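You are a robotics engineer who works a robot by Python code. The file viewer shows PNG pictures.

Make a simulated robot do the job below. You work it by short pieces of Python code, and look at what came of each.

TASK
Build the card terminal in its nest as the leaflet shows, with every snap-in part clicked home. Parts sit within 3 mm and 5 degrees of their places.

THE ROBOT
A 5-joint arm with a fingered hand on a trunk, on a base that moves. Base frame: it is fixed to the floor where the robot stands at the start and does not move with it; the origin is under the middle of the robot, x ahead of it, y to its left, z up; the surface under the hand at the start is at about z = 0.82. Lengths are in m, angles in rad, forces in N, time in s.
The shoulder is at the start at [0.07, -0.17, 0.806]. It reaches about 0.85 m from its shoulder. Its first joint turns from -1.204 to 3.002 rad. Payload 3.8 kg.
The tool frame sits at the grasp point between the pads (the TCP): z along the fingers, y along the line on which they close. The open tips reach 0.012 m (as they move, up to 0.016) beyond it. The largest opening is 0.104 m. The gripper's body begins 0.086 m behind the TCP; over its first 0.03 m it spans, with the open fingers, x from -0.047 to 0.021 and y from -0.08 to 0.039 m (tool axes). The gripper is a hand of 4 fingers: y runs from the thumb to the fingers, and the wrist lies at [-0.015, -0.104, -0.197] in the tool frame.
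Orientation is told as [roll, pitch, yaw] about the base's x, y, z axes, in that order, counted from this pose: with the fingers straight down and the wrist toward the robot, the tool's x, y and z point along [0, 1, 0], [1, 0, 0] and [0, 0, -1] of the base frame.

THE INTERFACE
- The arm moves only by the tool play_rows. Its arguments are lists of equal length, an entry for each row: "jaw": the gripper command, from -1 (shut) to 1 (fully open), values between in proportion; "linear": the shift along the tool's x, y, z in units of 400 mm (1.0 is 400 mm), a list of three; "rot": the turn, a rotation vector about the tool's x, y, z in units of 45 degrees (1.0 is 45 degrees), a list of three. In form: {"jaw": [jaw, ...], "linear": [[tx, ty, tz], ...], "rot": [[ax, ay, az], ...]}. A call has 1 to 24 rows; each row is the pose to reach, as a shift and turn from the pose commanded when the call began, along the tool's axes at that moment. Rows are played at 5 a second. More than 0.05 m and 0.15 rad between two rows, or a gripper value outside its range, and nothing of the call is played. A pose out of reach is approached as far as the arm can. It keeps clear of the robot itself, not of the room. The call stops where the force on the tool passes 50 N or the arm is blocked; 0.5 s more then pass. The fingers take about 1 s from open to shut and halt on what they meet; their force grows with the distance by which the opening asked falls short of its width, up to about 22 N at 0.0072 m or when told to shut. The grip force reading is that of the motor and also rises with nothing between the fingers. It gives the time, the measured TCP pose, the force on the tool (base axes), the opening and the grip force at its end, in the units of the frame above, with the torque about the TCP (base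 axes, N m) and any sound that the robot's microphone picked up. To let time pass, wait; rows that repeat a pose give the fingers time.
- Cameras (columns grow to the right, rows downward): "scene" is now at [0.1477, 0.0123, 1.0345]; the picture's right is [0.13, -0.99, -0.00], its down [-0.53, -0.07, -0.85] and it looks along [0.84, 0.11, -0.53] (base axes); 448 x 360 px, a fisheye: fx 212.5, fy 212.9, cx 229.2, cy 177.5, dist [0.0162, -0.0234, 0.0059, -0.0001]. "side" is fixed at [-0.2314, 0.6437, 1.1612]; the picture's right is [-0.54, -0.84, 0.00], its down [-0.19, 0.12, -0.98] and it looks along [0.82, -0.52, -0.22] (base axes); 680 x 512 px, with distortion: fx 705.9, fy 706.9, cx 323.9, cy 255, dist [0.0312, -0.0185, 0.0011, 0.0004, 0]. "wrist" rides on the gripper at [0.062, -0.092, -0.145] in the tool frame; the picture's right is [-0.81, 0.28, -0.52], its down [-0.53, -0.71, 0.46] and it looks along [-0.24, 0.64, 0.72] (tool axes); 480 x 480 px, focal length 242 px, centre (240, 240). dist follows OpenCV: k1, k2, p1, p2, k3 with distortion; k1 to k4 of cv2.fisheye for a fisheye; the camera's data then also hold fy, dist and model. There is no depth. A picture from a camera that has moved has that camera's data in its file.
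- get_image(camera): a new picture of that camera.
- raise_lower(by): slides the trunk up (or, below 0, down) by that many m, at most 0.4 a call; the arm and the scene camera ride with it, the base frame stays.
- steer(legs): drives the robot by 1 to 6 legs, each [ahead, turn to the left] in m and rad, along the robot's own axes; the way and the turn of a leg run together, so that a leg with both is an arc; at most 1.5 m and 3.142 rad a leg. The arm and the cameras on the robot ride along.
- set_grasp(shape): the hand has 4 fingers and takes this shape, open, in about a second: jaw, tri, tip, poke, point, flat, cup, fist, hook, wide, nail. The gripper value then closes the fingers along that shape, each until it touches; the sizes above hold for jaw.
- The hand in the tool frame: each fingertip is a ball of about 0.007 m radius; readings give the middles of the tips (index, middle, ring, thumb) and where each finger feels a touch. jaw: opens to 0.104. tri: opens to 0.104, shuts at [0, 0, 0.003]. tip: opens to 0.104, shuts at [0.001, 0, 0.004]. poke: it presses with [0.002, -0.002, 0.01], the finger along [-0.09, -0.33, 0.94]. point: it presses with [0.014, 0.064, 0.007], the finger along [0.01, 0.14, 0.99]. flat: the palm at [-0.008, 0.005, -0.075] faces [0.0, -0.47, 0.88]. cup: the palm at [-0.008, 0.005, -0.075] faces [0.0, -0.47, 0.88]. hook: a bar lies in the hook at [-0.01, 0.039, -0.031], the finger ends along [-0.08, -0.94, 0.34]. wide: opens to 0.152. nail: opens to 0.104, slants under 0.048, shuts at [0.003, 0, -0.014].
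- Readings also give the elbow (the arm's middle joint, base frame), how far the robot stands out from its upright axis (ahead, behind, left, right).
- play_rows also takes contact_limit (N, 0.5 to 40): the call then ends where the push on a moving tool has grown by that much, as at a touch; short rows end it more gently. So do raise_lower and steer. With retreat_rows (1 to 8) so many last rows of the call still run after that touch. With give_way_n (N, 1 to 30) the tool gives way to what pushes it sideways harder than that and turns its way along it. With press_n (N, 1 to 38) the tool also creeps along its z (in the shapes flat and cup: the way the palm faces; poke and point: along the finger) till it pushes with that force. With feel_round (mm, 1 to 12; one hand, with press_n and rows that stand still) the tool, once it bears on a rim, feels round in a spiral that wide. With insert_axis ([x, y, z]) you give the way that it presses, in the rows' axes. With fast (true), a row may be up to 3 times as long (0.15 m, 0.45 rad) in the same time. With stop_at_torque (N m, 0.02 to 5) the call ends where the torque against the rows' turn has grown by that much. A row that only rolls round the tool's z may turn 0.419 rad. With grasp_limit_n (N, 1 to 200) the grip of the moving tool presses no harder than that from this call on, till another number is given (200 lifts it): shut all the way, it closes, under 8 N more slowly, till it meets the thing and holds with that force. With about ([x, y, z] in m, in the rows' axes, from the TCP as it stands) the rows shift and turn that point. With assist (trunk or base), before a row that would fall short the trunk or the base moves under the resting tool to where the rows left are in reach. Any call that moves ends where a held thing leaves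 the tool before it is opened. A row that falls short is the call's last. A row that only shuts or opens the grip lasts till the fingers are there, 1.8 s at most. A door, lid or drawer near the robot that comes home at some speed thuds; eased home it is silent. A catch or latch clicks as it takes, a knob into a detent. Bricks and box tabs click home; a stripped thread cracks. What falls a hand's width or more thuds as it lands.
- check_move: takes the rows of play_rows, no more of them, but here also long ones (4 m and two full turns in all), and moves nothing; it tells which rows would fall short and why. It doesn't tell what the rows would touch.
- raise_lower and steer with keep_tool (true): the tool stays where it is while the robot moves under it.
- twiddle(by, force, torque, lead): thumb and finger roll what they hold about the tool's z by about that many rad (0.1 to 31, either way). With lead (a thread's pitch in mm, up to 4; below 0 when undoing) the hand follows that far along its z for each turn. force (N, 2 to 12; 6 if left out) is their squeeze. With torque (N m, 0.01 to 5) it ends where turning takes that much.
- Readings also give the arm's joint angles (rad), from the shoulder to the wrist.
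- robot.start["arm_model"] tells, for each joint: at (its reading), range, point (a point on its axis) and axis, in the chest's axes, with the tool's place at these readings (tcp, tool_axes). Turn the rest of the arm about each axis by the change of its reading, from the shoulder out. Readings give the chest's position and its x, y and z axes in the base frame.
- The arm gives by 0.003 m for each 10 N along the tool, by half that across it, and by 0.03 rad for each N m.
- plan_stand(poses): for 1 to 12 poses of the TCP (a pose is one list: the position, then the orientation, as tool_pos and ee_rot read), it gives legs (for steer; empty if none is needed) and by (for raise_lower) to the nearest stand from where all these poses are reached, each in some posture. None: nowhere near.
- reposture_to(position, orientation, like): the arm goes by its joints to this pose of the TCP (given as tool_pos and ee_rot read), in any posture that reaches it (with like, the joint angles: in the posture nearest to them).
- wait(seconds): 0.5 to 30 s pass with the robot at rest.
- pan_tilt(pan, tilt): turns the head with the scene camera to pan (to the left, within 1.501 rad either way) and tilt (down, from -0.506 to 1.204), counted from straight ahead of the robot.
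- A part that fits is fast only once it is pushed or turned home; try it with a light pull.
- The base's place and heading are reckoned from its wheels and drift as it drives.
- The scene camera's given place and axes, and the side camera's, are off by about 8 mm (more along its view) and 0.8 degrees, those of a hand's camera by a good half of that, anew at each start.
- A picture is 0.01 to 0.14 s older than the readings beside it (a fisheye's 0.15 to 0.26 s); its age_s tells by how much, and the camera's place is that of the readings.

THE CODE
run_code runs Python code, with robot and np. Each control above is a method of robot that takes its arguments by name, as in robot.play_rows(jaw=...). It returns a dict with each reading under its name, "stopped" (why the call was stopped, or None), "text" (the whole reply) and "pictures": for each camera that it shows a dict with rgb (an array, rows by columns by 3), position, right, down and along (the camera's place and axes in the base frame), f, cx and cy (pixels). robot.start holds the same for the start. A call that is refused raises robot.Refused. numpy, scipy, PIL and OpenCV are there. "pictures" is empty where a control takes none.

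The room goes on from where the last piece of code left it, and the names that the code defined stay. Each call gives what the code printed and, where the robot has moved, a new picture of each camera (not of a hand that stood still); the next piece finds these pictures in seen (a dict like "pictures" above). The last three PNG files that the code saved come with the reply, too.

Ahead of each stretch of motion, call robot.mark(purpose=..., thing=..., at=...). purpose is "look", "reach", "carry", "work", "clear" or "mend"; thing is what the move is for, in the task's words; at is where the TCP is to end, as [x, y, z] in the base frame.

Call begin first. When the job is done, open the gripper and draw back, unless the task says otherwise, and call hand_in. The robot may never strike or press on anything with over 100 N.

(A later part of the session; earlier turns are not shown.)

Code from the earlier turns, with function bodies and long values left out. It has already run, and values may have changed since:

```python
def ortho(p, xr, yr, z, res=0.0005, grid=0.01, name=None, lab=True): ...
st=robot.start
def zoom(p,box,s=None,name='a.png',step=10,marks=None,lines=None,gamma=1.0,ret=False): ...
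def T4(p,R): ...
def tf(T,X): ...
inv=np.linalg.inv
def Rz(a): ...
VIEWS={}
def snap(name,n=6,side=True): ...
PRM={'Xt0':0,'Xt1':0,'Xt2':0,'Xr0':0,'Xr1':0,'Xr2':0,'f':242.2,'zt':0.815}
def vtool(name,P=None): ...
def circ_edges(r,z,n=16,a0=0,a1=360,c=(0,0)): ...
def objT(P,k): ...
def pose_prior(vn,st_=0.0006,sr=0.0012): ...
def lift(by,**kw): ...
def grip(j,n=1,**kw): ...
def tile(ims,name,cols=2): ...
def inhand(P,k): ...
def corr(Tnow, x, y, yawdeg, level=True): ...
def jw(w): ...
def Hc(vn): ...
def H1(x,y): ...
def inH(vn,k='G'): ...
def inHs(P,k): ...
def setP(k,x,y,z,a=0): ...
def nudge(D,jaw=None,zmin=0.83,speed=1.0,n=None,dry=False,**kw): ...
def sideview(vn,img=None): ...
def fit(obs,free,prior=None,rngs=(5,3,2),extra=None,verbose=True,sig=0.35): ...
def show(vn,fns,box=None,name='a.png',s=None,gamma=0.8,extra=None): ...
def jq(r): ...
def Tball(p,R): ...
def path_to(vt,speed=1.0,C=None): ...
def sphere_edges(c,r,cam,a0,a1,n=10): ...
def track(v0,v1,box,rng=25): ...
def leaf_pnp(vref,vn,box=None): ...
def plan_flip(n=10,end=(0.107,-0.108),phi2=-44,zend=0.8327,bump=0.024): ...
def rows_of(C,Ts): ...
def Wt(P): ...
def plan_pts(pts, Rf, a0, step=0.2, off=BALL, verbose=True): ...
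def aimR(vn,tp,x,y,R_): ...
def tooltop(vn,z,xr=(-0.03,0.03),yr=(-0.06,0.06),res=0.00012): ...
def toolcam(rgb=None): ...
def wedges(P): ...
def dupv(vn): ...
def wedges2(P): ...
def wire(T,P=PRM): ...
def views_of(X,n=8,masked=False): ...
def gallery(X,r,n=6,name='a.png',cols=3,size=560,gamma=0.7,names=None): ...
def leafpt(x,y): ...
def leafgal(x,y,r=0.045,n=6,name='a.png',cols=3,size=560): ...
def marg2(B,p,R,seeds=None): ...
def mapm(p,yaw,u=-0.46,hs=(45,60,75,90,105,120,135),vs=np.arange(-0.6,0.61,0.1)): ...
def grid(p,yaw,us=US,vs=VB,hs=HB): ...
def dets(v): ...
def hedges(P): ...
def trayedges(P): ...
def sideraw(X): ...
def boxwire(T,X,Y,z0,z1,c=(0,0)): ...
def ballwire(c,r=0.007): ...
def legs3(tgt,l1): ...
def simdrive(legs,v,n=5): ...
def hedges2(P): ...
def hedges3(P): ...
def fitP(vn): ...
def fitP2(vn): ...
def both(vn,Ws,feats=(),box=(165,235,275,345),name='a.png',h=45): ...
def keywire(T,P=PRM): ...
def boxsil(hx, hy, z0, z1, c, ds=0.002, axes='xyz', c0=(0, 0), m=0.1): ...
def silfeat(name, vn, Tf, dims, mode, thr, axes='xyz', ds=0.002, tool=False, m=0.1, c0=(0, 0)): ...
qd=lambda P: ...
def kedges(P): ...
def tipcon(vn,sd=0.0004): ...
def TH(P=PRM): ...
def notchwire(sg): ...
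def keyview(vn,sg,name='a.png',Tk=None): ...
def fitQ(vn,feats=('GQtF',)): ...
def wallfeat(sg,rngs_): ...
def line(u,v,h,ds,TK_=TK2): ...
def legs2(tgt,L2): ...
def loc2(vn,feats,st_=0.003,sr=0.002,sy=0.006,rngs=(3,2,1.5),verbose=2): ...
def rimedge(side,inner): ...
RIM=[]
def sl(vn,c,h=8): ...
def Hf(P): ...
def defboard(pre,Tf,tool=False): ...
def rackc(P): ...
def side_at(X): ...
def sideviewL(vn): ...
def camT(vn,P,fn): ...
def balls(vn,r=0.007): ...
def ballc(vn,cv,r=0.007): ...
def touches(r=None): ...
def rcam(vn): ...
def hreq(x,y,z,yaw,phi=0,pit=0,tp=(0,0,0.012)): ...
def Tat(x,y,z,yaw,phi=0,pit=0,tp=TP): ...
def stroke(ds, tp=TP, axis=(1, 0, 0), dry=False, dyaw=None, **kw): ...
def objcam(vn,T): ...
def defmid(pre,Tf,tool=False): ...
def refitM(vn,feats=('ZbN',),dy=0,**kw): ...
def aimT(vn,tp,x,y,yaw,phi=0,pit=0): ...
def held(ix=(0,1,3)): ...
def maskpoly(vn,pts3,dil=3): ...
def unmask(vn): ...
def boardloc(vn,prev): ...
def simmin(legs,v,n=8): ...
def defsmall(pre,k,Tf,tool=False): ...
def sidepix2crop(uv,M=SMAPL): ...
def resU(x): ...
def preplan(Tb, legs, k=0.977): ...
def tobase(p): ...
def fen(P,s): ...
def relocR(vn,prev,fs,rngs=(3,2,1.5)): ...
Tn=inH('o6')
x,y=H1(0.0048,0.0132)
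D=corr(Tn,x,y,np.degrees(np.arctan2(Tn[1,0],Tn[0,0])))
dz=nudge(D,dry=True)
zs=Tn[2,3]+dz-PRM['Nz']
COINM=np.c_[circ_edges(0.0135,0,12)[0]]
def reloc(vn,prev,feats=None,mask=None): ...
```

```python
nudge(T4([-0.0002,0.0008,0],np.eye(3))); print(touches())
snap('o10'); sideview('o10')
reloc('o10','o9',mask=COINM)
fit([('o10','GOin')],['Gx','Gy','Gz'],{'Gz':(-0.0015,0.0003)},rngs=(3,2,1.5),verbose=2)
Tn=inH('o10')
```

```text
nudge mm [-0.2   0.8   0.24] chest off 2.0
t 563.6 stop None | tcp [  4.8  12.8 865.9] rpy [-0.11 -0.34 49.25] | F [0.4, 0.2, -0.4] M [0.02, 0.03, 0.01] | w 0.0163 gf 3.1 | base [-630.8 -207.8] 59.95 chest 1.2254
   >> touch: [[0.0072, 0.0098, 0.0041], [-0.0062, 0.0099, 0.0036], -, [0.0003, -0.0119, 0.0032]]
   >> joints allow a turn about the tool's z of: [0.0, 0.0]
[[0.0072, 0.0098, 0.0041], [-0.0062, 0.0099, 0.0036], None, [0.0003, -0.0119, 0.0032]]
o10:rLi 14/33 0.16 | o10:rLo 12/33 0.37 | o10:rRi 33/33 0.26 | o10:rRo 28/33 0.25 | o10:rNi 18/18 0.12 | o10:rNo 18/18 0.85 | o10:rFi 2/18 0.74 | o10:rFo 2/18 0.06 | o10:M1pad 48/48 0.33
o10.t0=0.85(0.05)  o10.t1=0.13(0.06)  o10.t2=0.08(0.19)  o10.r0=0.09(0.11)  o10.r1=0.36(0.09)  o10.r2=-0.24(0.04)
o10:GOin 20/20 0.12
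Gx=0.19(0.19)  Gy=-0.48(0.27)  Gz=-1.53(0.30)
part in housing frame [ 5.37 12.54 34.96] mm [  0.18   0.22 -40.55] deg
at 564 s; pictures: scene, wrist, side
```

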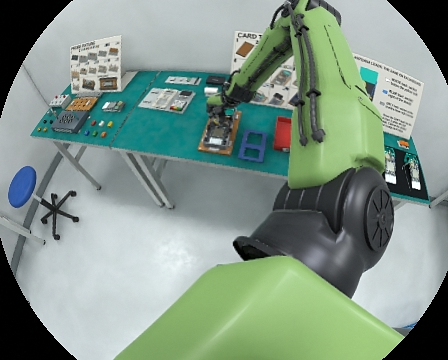

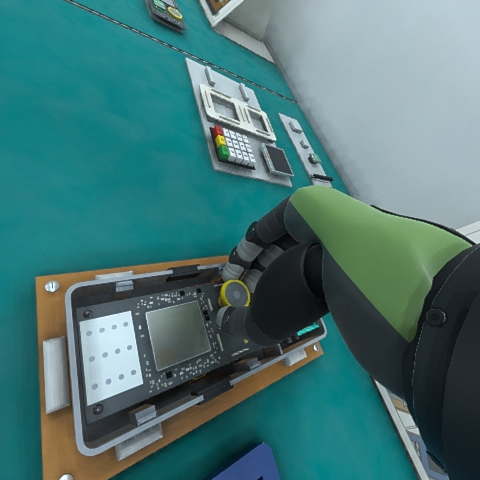

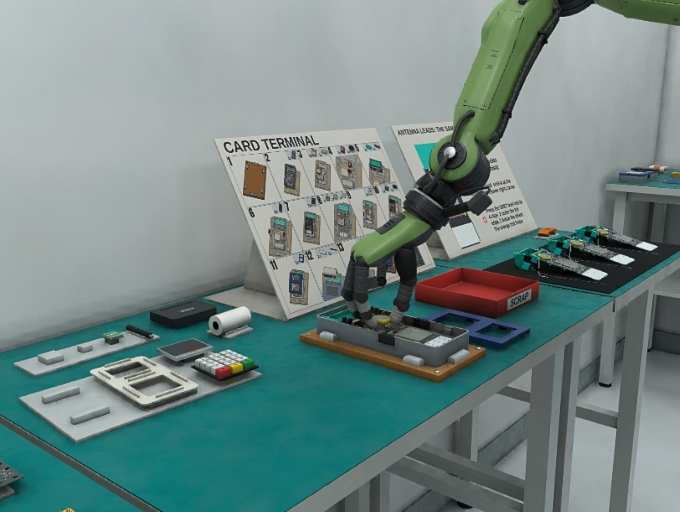

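```python
nudge(T4([-0.0006,0.0008,0],np.eye(3))); print(touches())
snap('o11'); sideview('o11')
reloc('o11','o10',mask=COINM)
fit([('o11','GOin')],['Gx','Gy','Gz'],{'Gz':(-0.0015,0.0003)},rngs=(3,2,1.5),verbose=2)
Tn=inH('o11'); p_=tf(inv(objT(PRM,'H1')),Tn[:3,3])[:2]
if np.linalg.norm(p_-[0.0049,0.0132])<0.0006:
    grip(jw(0.0235))
    snap('o12'); sideview('o12')
    zoom(VIEWS['o12'],(190,255,280,345),name='a.png',s=10)
    zoom(VIEWS['o12']['side'],(350,300,420,350),name='b.png')
```

```text
nudge mm [-0.6   0.8   0.13] chest off 1.8
t 564.0 stop None | tcp [  3.7  15.4 865.6] rpy [-0.11 -0.52 49.48] | F [0.3, 0.8, 0.5] M [0.0, 0.05, 0.01] | w 0.0163 gf 2.7 | base [-630.7 -208. ] 59.98 chest 1.2254
   >> touch: [[0.0068, 0.0101, 0.0035], [-0.0056, 0.0114, 0.0046], -, [-0.0003, -0.0119, 0.0035]]
   >> joints allow a turn about the tool's z of: [0.0, 0.0]
[[0.0068, 0.0101, 0.0035], [-0.0056, 0.0114, 0.0046], None, [-0.0003, -0.0119, 0.0035]]
o11:rLi 14/33 0.14 | o11:rLo 12/33 0.36 | o11:rRi 33/33 0.26 | o11:rRo 28/33 0.21 | o11:rNi 18/18 0.11 | o11:rNo 18/18 0.82 | o11:rFi 2/18 0.68 | o11:rFo 2/18 0.03 | o11:M1pad 48/48 0.36
o11.t0=1.58(0.05)  o11.t1=-0.68(0.06)  o11.t2=0.98(0.19)  o11.r0=0.10(0.11)  o11.r1=0.39(0.09)  o11.r2=-0.46(0.04)
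o11:GOin 20/20 0.14
Gx=0.20(0.19)  Gy=-0.48(0.27)  Gz=-1.53(0.30)
part in housing frame [ 4.98 14.33 35.56] mm [  0.34   0.25 -40.54] deg
at 564 s; pictures: scene, wrist, side
```

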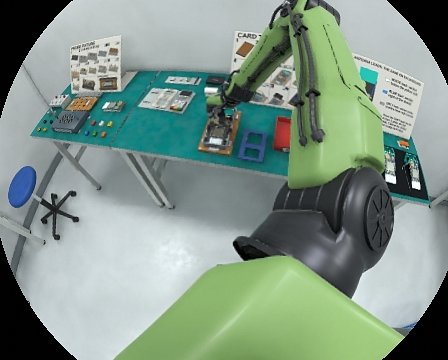

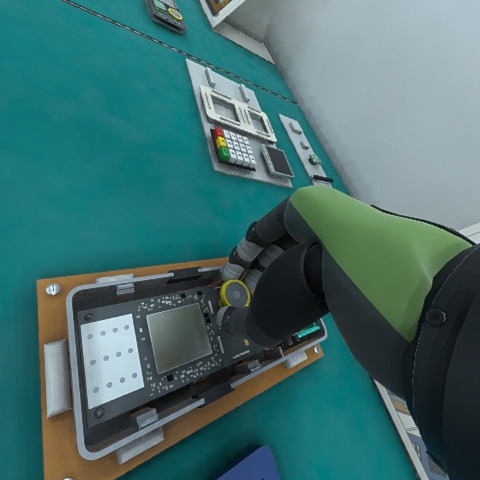

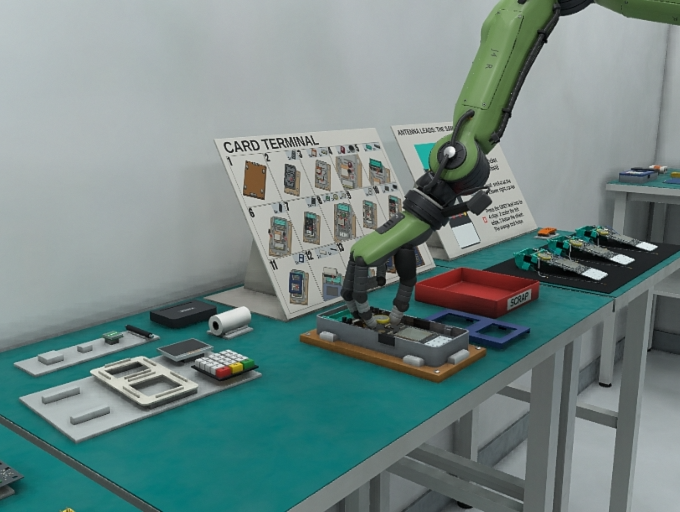

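```python
nudge(T4([0.0,-0.0009,0],np.eye(3))); print(touches())
snap('o12'); sideview('o12')
reloc('o12','o11',mask=COINM)
fit([('o12','GOin')],['Gx','Gy','Gz'],{'Gz':(-0.0015,0.0003)},rngs=(3,2,1.5),verbose=2)
Tn=inH('o12'); p_=tf(inv(objT(PRM,'H1')),Tn[:3,3])[:2]
if np.linalg.norm(p_-[0.0049,0.0132])<0.0009:
    grip(jw(0.0235))
    snap('o13'); sideview('o13')
    zoom(VIEWS['o13'],(190,255,280,345),name='a.png',s=10)
    zoom(VIEWS['o13']['side'],(350,300,420,350),name='b.png')
```

```text
nudge mm [-0.   -0.9  -0.33] chest off 1.7
t 564.7 stop None | tcp [  3.3  14.8 865.9] rpy [-0.11 -0.34 49.25] | F [0.1, 0.3, -0.4] M [0.02, 0.0, -0.01] | w 0.0163 gf 3.2 | base [-630.8 -207.9] 59.97 chest 1.2254
   >> touch: [[0.0071, 0.0102, 0.0039], [-0.0052, 0.0119, 0.0037], -, [0.0002, -0.0114, 0.0029]]
   >> joints allow a turn about the tool's z of: [0.0, 0.0]
[[0.0071, 0.0102, 0.0039], [-0.0052, 0.0119, 0.0037], None, [0.0002, -0.0114, 0.0029]]
o12:rLi 14/33 0.19 | o12:rLo 12/33 0.41 | o12:rRi 33/33 0.25 | o12:rRo 28/33 0.23 | o12:rNi 18/18 0.13 | o12:rNo 18/18 0.87 | o12:rFi 2/18 0.83 | o12:rFo 2/18 0.15 | o12:M1pad 48/48 0.33
o12.t0=1.58(0.05)  o12.t1=-0.54(0.06)  o12.t2=0.27(0.19)  o12.r0=0.10(0.11)  o12.r1=0.39(0.10)  o12.r2=-0.24(0.04)
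o12:GOin 20/20 0.13
Gx=0.20(0.19)  Gy=-0.47(0.27)  Gz=-1.53(0.30)
part in housing frame [ 4.66 13.85 35.15] mm [  0.17   0.24 -40.55] deg
t 565.9 stop None | tcp [  3.2  14.4 866. ] rpy [-0.11 -0.34 49.25] | F [-1.0, -0.4, 0.4] M [0.0, 0.01, 0.05] | w 0.0226 gf 0.0 | base [-630.7 -207.7] 59.96 chest 1.2254
   >> mean force: [0.01, -0.22, 0.1]
   >> touch: [[0.013, 0.0173, 0.011], -, -, -]
   >> joints allow a turn about the tool's z of: [0.0, 0.0]
   tips [[0.0081, 0.0167, 0.0042], [-0.0085, 0.0193, 0.0047], [-0.0248, -0.0057, -0.0605], [-0.0004, -0.0219, 0.0033]]
at 566 s; pictures: scene, wrist, side, a.png, b.png
```

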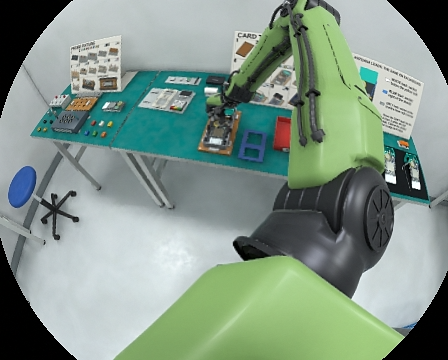

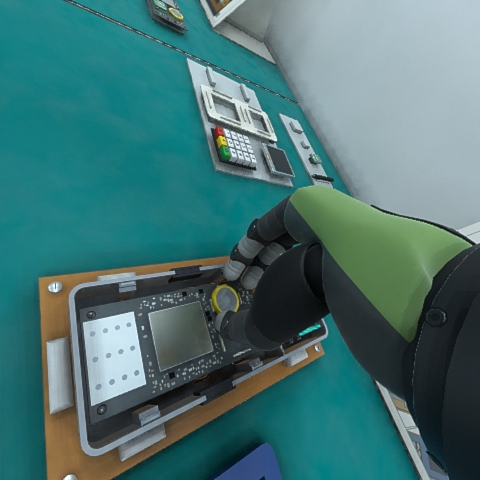

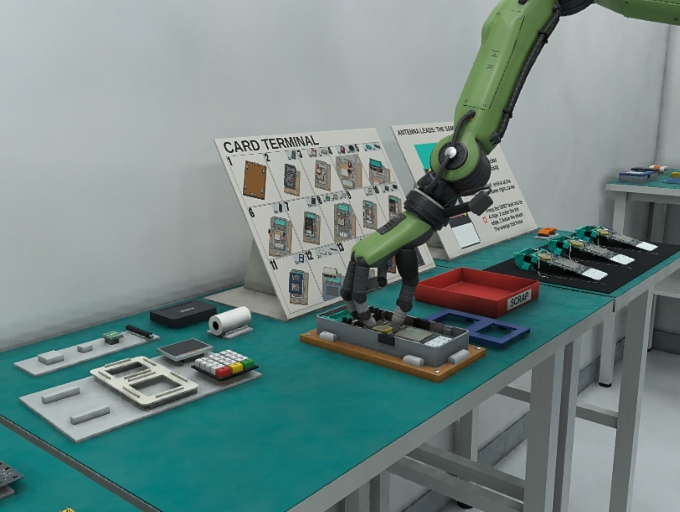

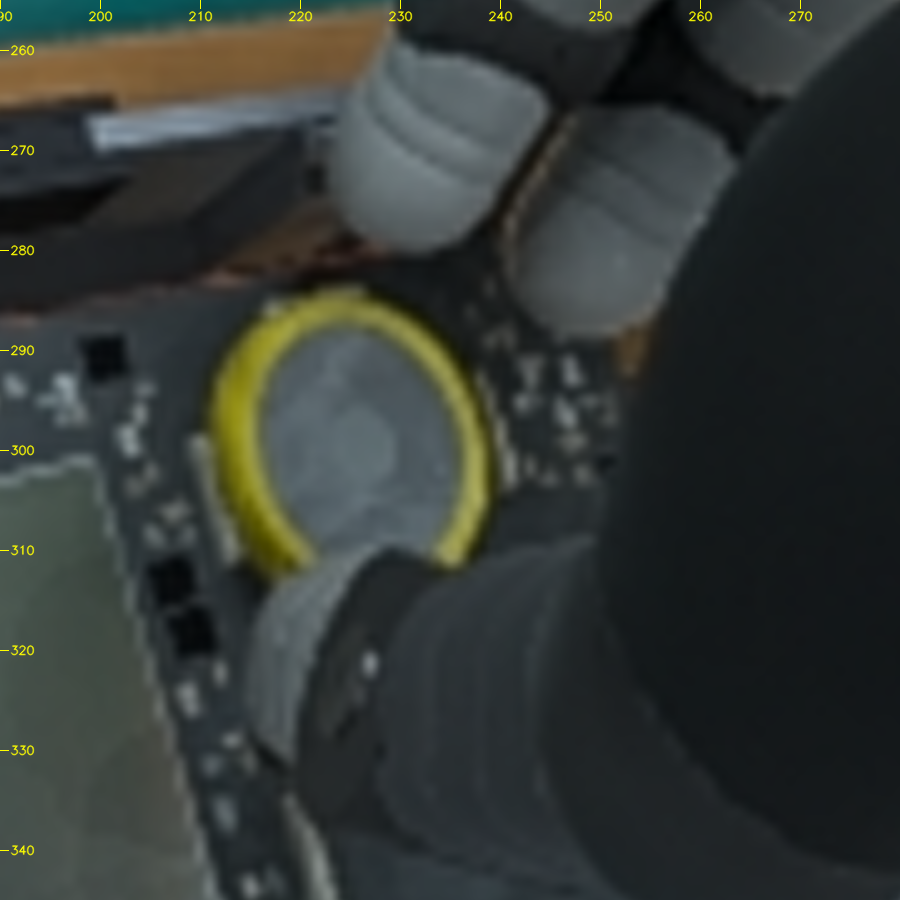

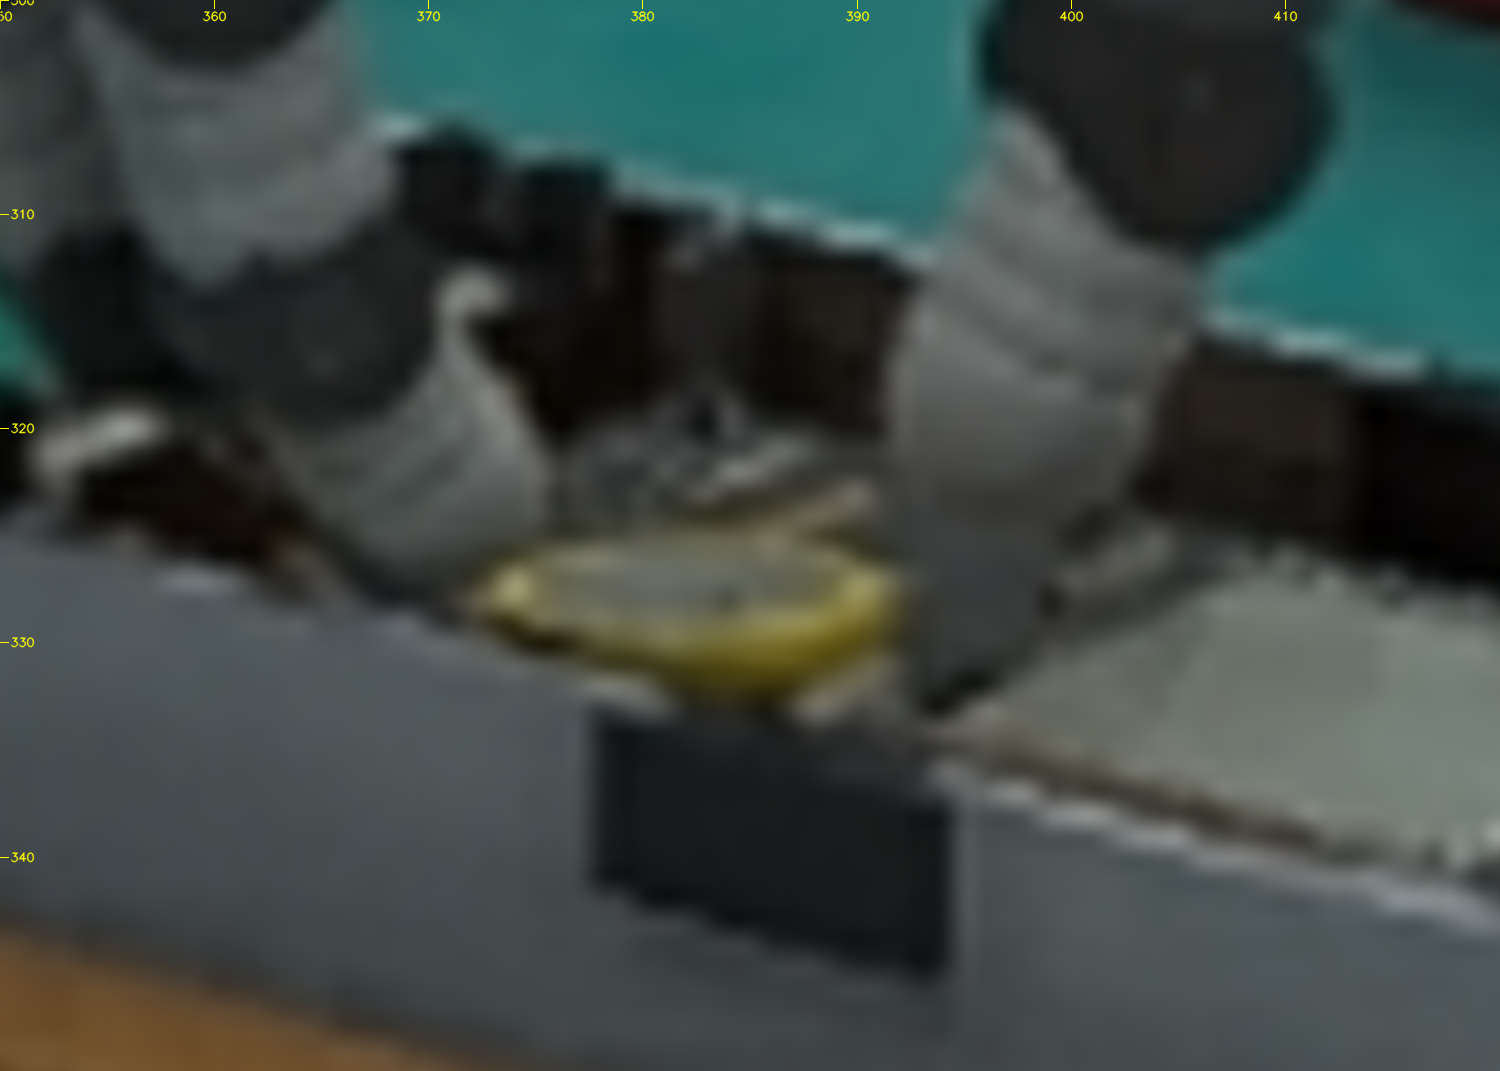

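```python
reloc('o13','o12')
defsmall('O1','O',lambda P: inHs(P,'O1')); setP('O1',0.005,0.0133,0.0205,0)
O6=['O1x','O1y','O1z','O1p','O1r']
fit([('o13','O1in'),('o13s','O1in')],O6,rngs=(3,2,1.5),verbose=2)
a=show('o13',['O1in','O1out'],name=None,box=(200,275,250,325),s=14); b=show('o13s',['O1in'],name=None,box=(205,225,255,275),s=14)
tile([a,b],'a.png')
ortho(Hc('o13'),(-0.015,0.025),(-0.005,0.035),0.0172,res=0.00005,grid=0.01,name='b.png');
```

```text
o13:rLi 14/33 0.18 | o13:rLo 12/33 0.40 | o13:rRi 33/33 0.25 | o13:rRo 28/33 0.23 | o13:rNi 18/18 0.12 | o13:rNo 17/18 0.87 | o13:rFi 2/18 0.83 | o13:rFo 2/18 0.14 | o13:M1pad 48/48 0.32
o13.t0=0.79(0.05)  o13.t1=-0.62(0.06)  o13.t2=-0.05(0.19)  o13.r0=0.10(0.11)  o13.r1=0.38(0.10)  o13.r2=-0.23(0.04)
o13:O1in 15/24 0.17 | o13s:O1in 18/24 0.37
O1x=2.18(0.25)  O1y=13.35(0.20)  O1z=21.88(0.22)  O1p=7.88(1.17)  O1r=4.46(1.30)
at 566 s; pictures: a.png, b.png
```

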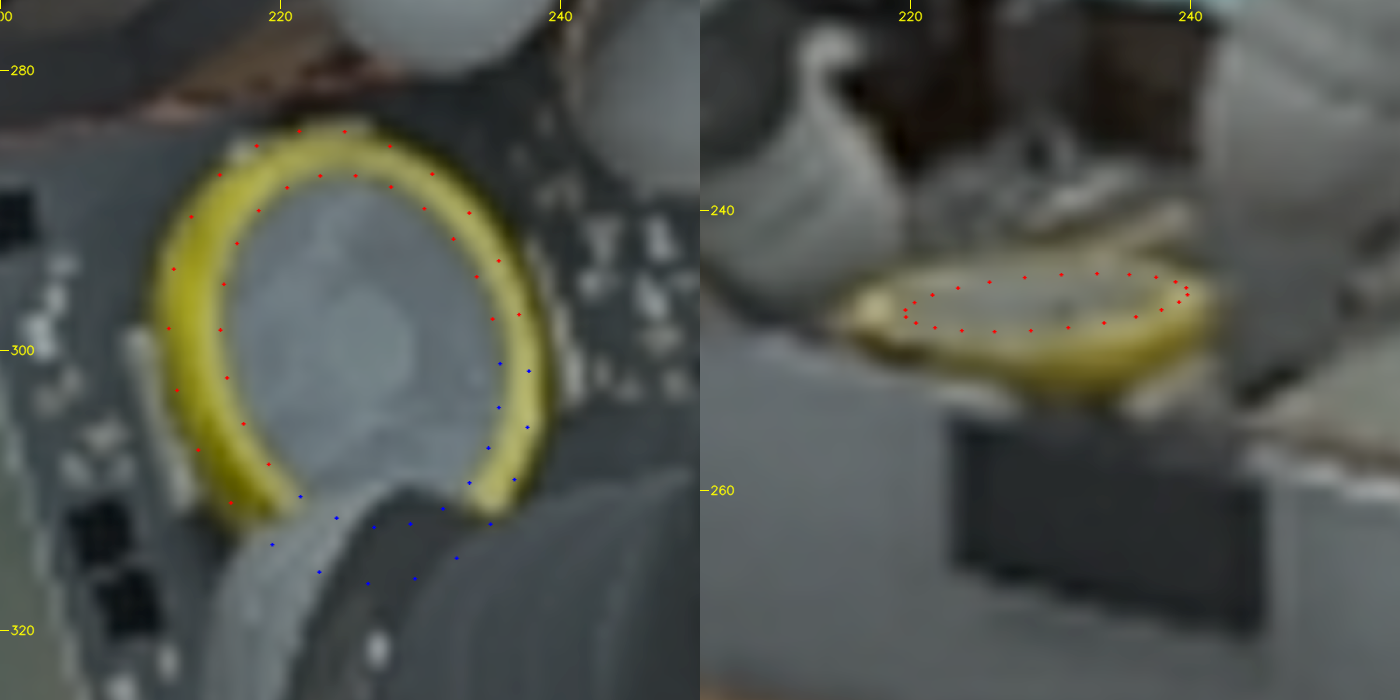

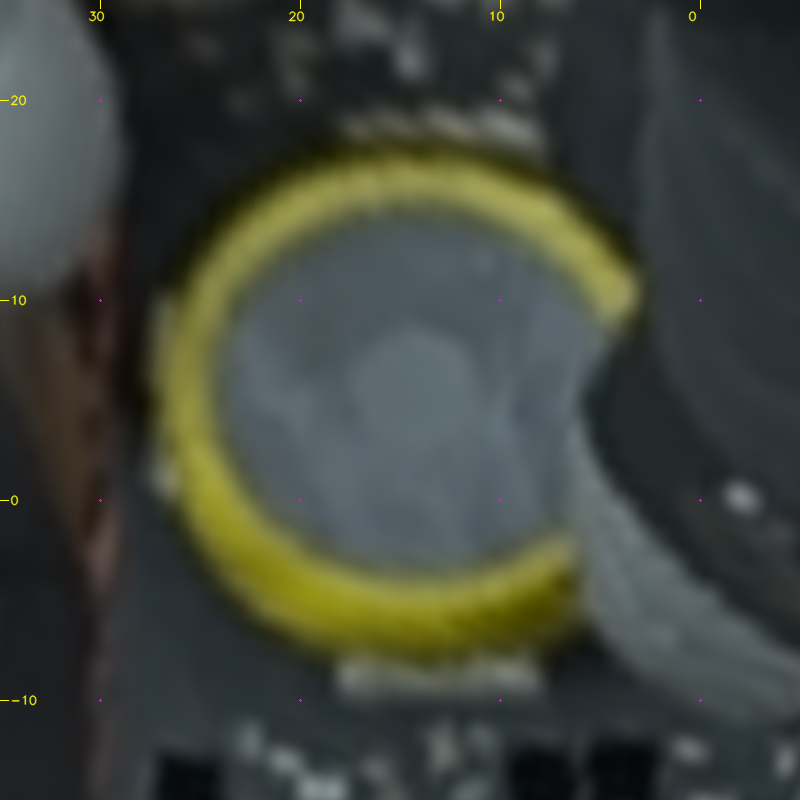

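```python
robot.mark(purpose='mend',thing='coin cell',at=tobase([0.005,0.036,0.862]))
x,y=H1(-0.0175,0.0125)
D=aimT('o13',(0,-0.033,0.003),x,y,49.3,0,-0.4); dz=nudge(D,dry=True)
lift(0.007)
nudge(D,jaw=jw(0.052),n=3)
snap('o14'); sideview('o14'); reloc('o14','o13')
def inHpt(vn,q): return tf(inv(T4([PRM['H1x'],PRM['H1y'],PRM['Nz']],Rz(PRM['H1a'])))@vtool(vn),np.array(q))
for q in st['fingertips']: print((inHpt('o14',q)*1000).round(1))
zoom(VIEWS['o14'],(170,240,290,370),name='a.png',s=8)
```

```text
nudge mm [ 0.08 23.8   9.04] chest off 2.1
t 566.8 stop None | tcp [  3.8  13.9 872.6] rpy [-0.23 -0.34 49.31] | F [0.6, -1.0, -0.4] M [-0.04, -0.01, -0.01] | w 0.022 gf 0.0 | base [-630.7 -207.7] 59.96 chest 1.2344
nudge mm [ 0.04 23.8   8.94] chest off 0.3
t 567.8 stop None | tcp [  3.4  38.  881.2] rpy [-0.46 -0.57 49.37] | F [-0.5, 0.1, 0.1] M [0.01, 0.01, -0.03] | w 0.0514 gf 0.0 | base [-630.8 -207.6] 59.96 chest 1.2343
   >> joints allow a turn about the tool's z of: [0.0, 0.0]
o14:rLi 17/33 0.25 | o14:rLo 17/33 0.45 | o14:rRi 29/33 0.26 | o14:rRo 22/33 0.23 | o14:rNi 16/18 0.17 | o14:rNo 14/18 0.91 | o14:rFi 6/18 0.70 | o14:rFo 6/18 0.06 | o14:M1pad 48/48 0.36
o14.t0=2.10(0.07)  o14.t1=-0.24(0.09)  o14.t2=0.97(0.21)  o14.r0=0.11(0.11)  o14.r1=0.31(0.09)  o14.r2=-0.34(0.05)
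[19.9 68.3 49. ]
[33.7 57.  49.2]
[ 19.6  15.7 108. ]
[-16.7  11.1  49.5]
at 568 s; pictures: scene, wrist, side, a.png
```

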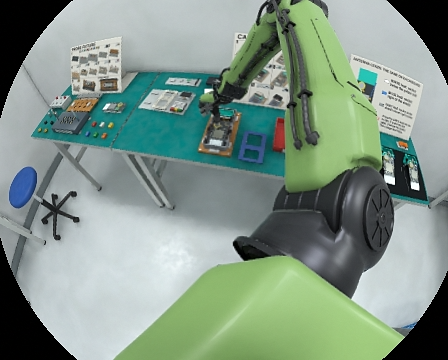

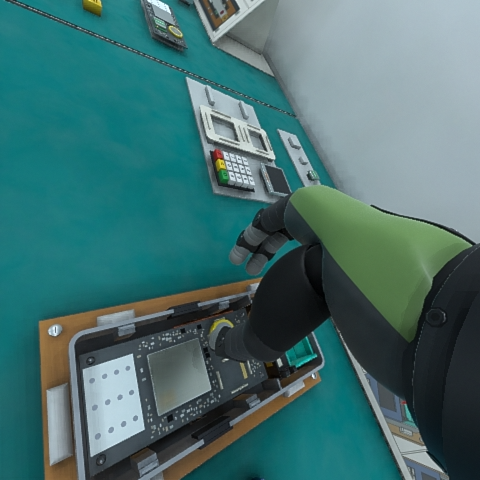

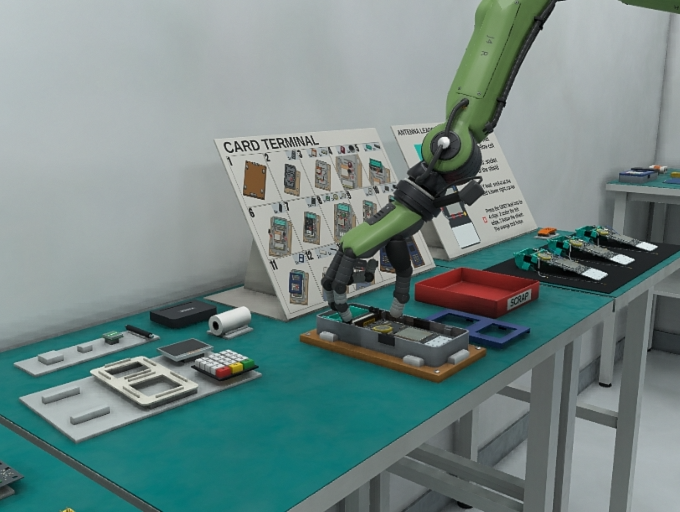

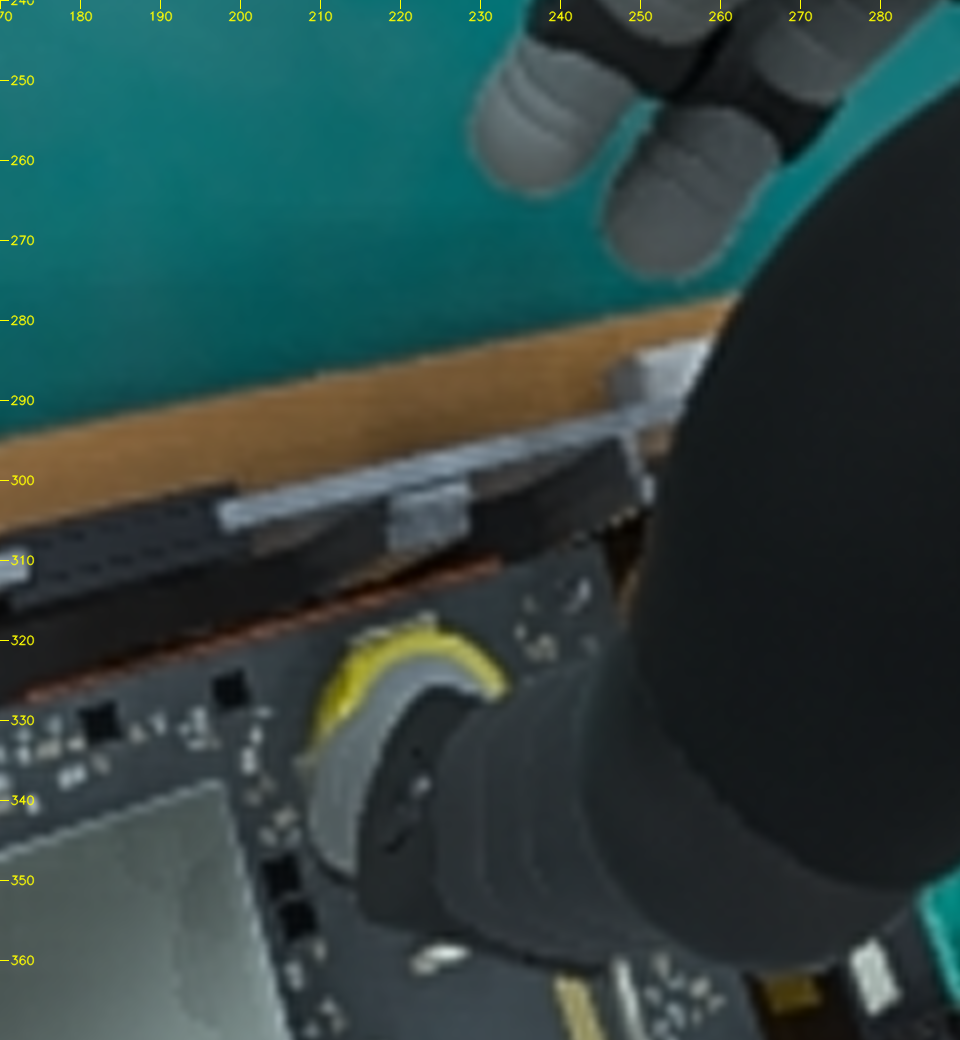

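```python
lift(-0.0215,contact_limit=2); print(touches())
snap('o15'); sideview('o15'); reloc('o15','o14')
for q in st['fingertips']: print((inHpt('o15',q)*1000).round(1))
zoom(VIEWS['o15'],(190,280,270,360),name='a.png',s=10)
zoom(VIEWS['o15']['side'],(350,300,420,350),name='b.png')
```

```text
t 570.1 stop the force on the tool changed by as much as was asked; the commanded pose is now the measured one | tcp [  5.2  36.9 861.1] rpy [-0.57 -0.34 49.19] | F [0.1, -0.6, 2.5] M [-0.1, 0.05, -0.03] | w 0.0516 gf 0.1 | base [-630.9 -207.7] 59.96 chest 1.2148
   >> touch: [-, -, -, [0.0043, -0.0387, 0.0121]]
   >> stopped: the force on the tool changed by as much as was asked; the commanded pose is now the measured one
[None, None, None, [0.0043, -0.0387, 0.0121]]
o15:rLi 15/33 0.22 | o15:rLo 14/33 0.50 | o15:rRi 29/33 0.26 | o15:rRo 21/33 0.28 | o15:rNi 15/18 0.17 | o15:rNo 12/18 0.92 | o15:rFi 8/18 0.61 | o15:rFo 8/18 0.12 | o15:M1pad 48/48 0.42
o15.t0=0.75(0.06)  o15.t1=1.04(0.06)  o15.t2=0.86(0.18)  o15.r0=0.12(0.11)  o15.r1=0.27(0.08)  o15.r2=-0.38(0.05)
[20.5 68.4 28.7]
[34.3 57.1 28.9]
[20.  16.1 87.9]
[-17.3  10.8  29.1]
at 570 s; pictures: scene, wrist, side, a.png, b.png
```

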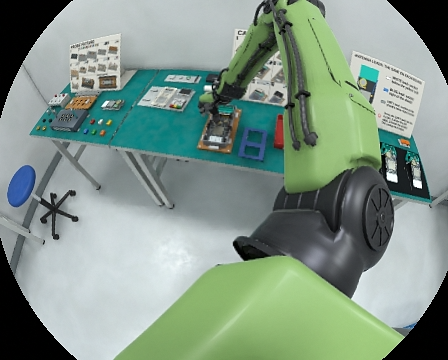

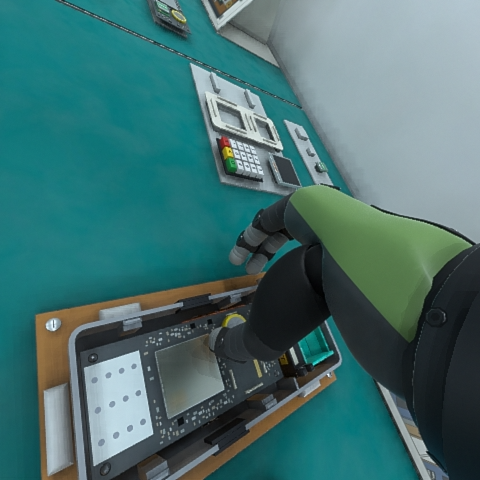

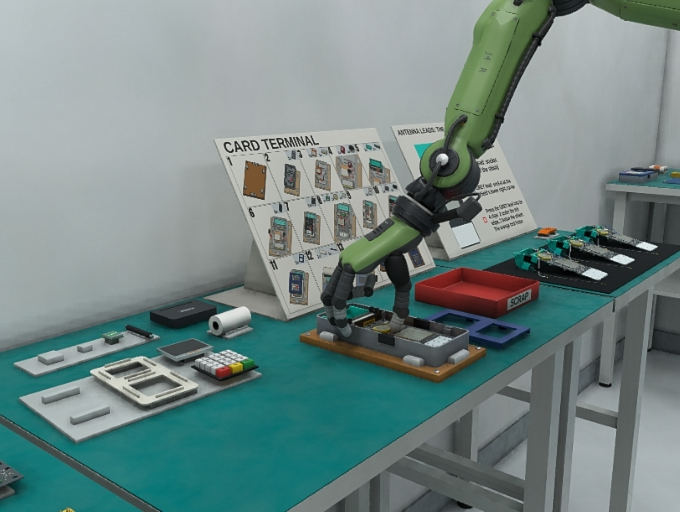

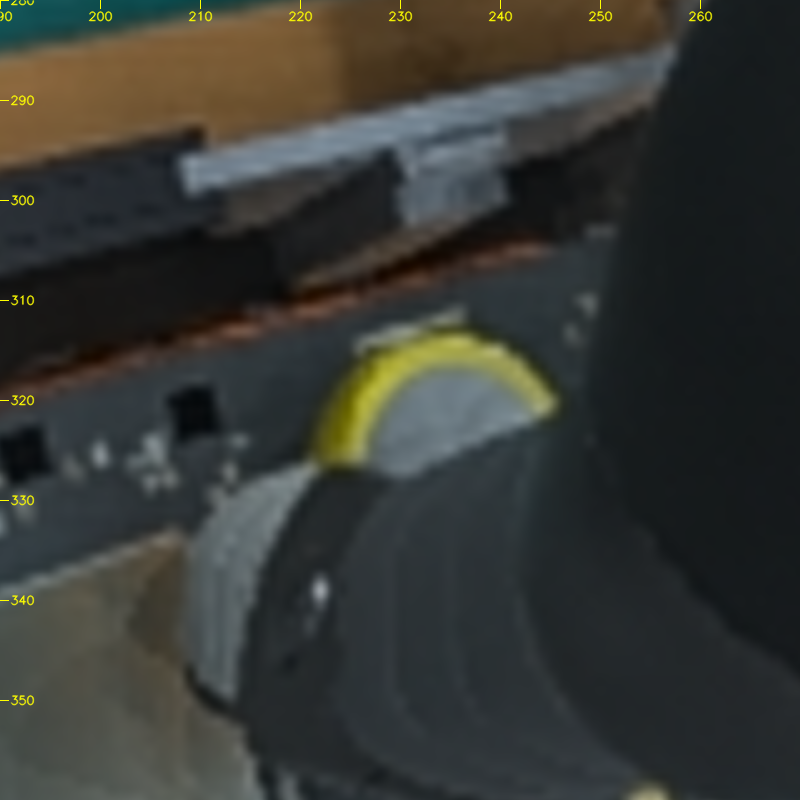

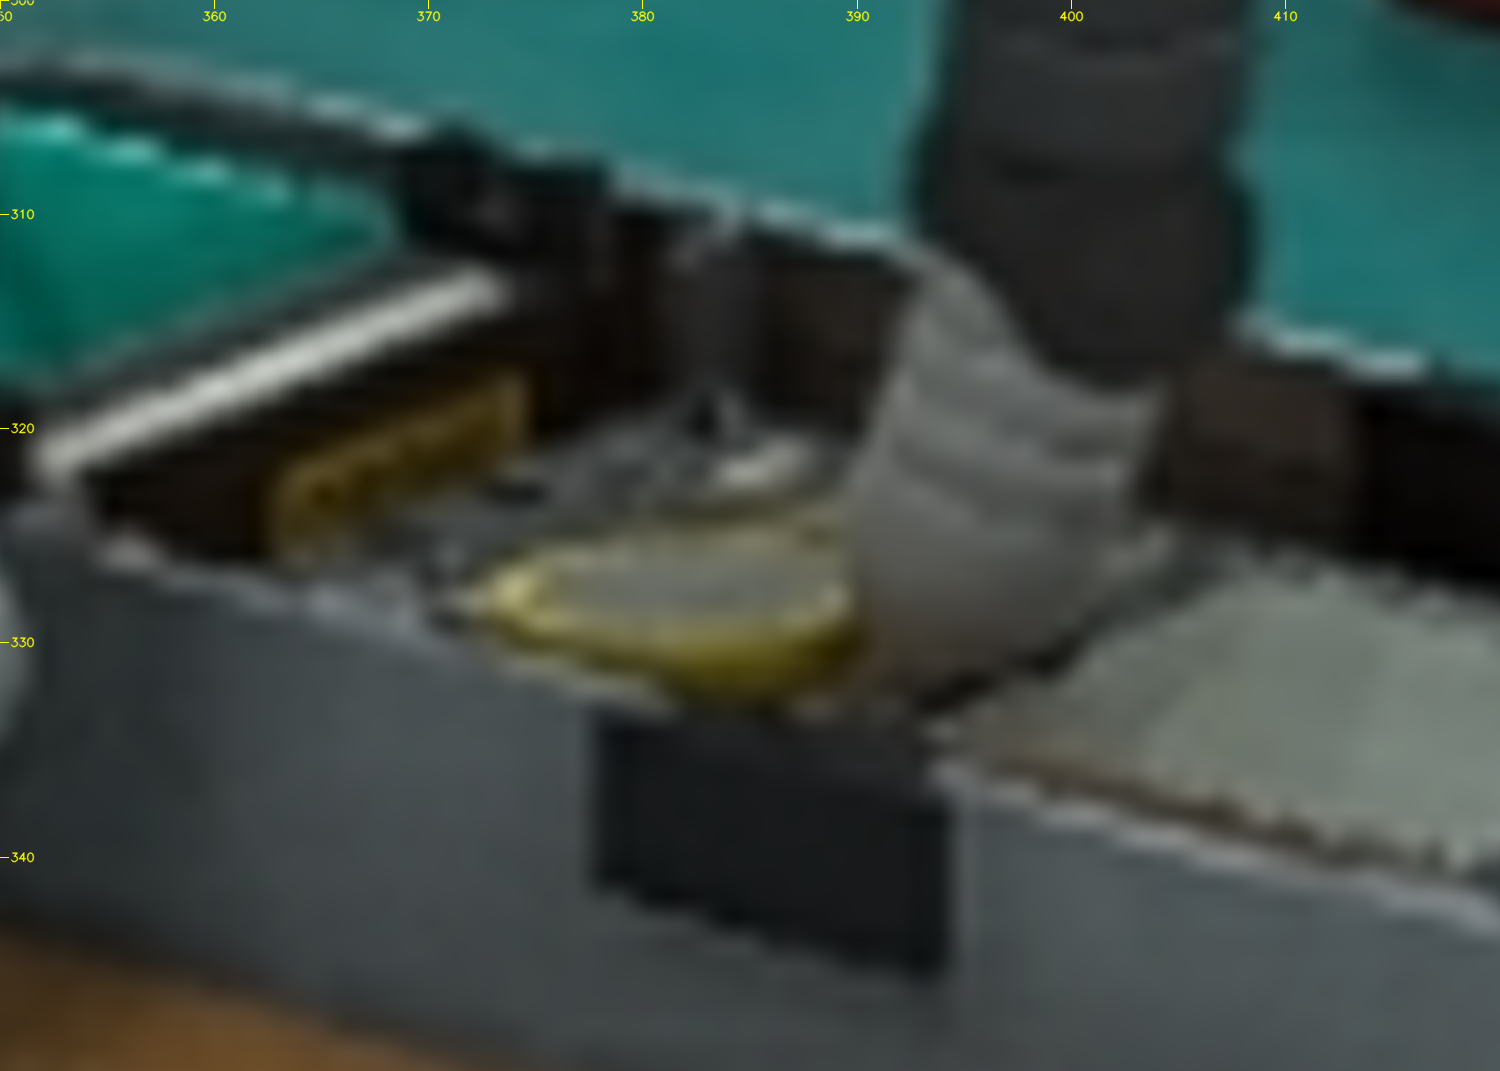

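```python
ds=[(0.0018*i,0.0003*i,0) for i in range(1,5)]
stroke(ds,tp=np.array([0,-0.033,0.009]),contact_limit=4); print(touches())
snap('o16'); sideview('o16'); reloc('o16','o15')
print((inHpt('o16',st['fingertips'][3])*1000).round(1))
zoom(VIEWS['o16'],(190,280,270,360),name='a.png',s=10)
zoom(VIEWS['o16']['side'],(350,300,420,350),name='b.png')
```

```text
roll deg [0.2 0.3 0.5 0.7] every row is in reach
t 571.4 stop None | tcp [ 10.6  38.2 862.5] rpy [-0.46  0.17 49.19] | F [0.7, 0.2, 0.2] M [0.0, 0.02, 0.01] | w 0.0516 gf 0.1 | base [-631. -208.] 59.98 chest 1.2148
   >> joints allow a turn about the tool's z of: [0.0, 0.0]
[None, None, None, None]
o16:rLi 15/33 0.18 | o16:rLo 15/33 0.41 | o16:rRi 27/33 0.17 | o16:rRo 19/33 0.45 | o16:rNi 14/18 0.17 | o16:rNo 13/18 0.55 | o16:rFi 8/18 0.51 | o16:rFo 8/18 0.19 | o16:M1pad 48/48 0.31
o16.t0=1.75(0.05)  o16.t1=0.58(0.06)  o16.t2=-0.61(0.18)  o16.r0=0.12(0.11)  o16.r1=0.27(0.08)  o16.r2=-0.44(0.04)
[-10.9  13.7  29.4]
at 571 s; pictures: scene, wrist, side, a.png, b.png
```

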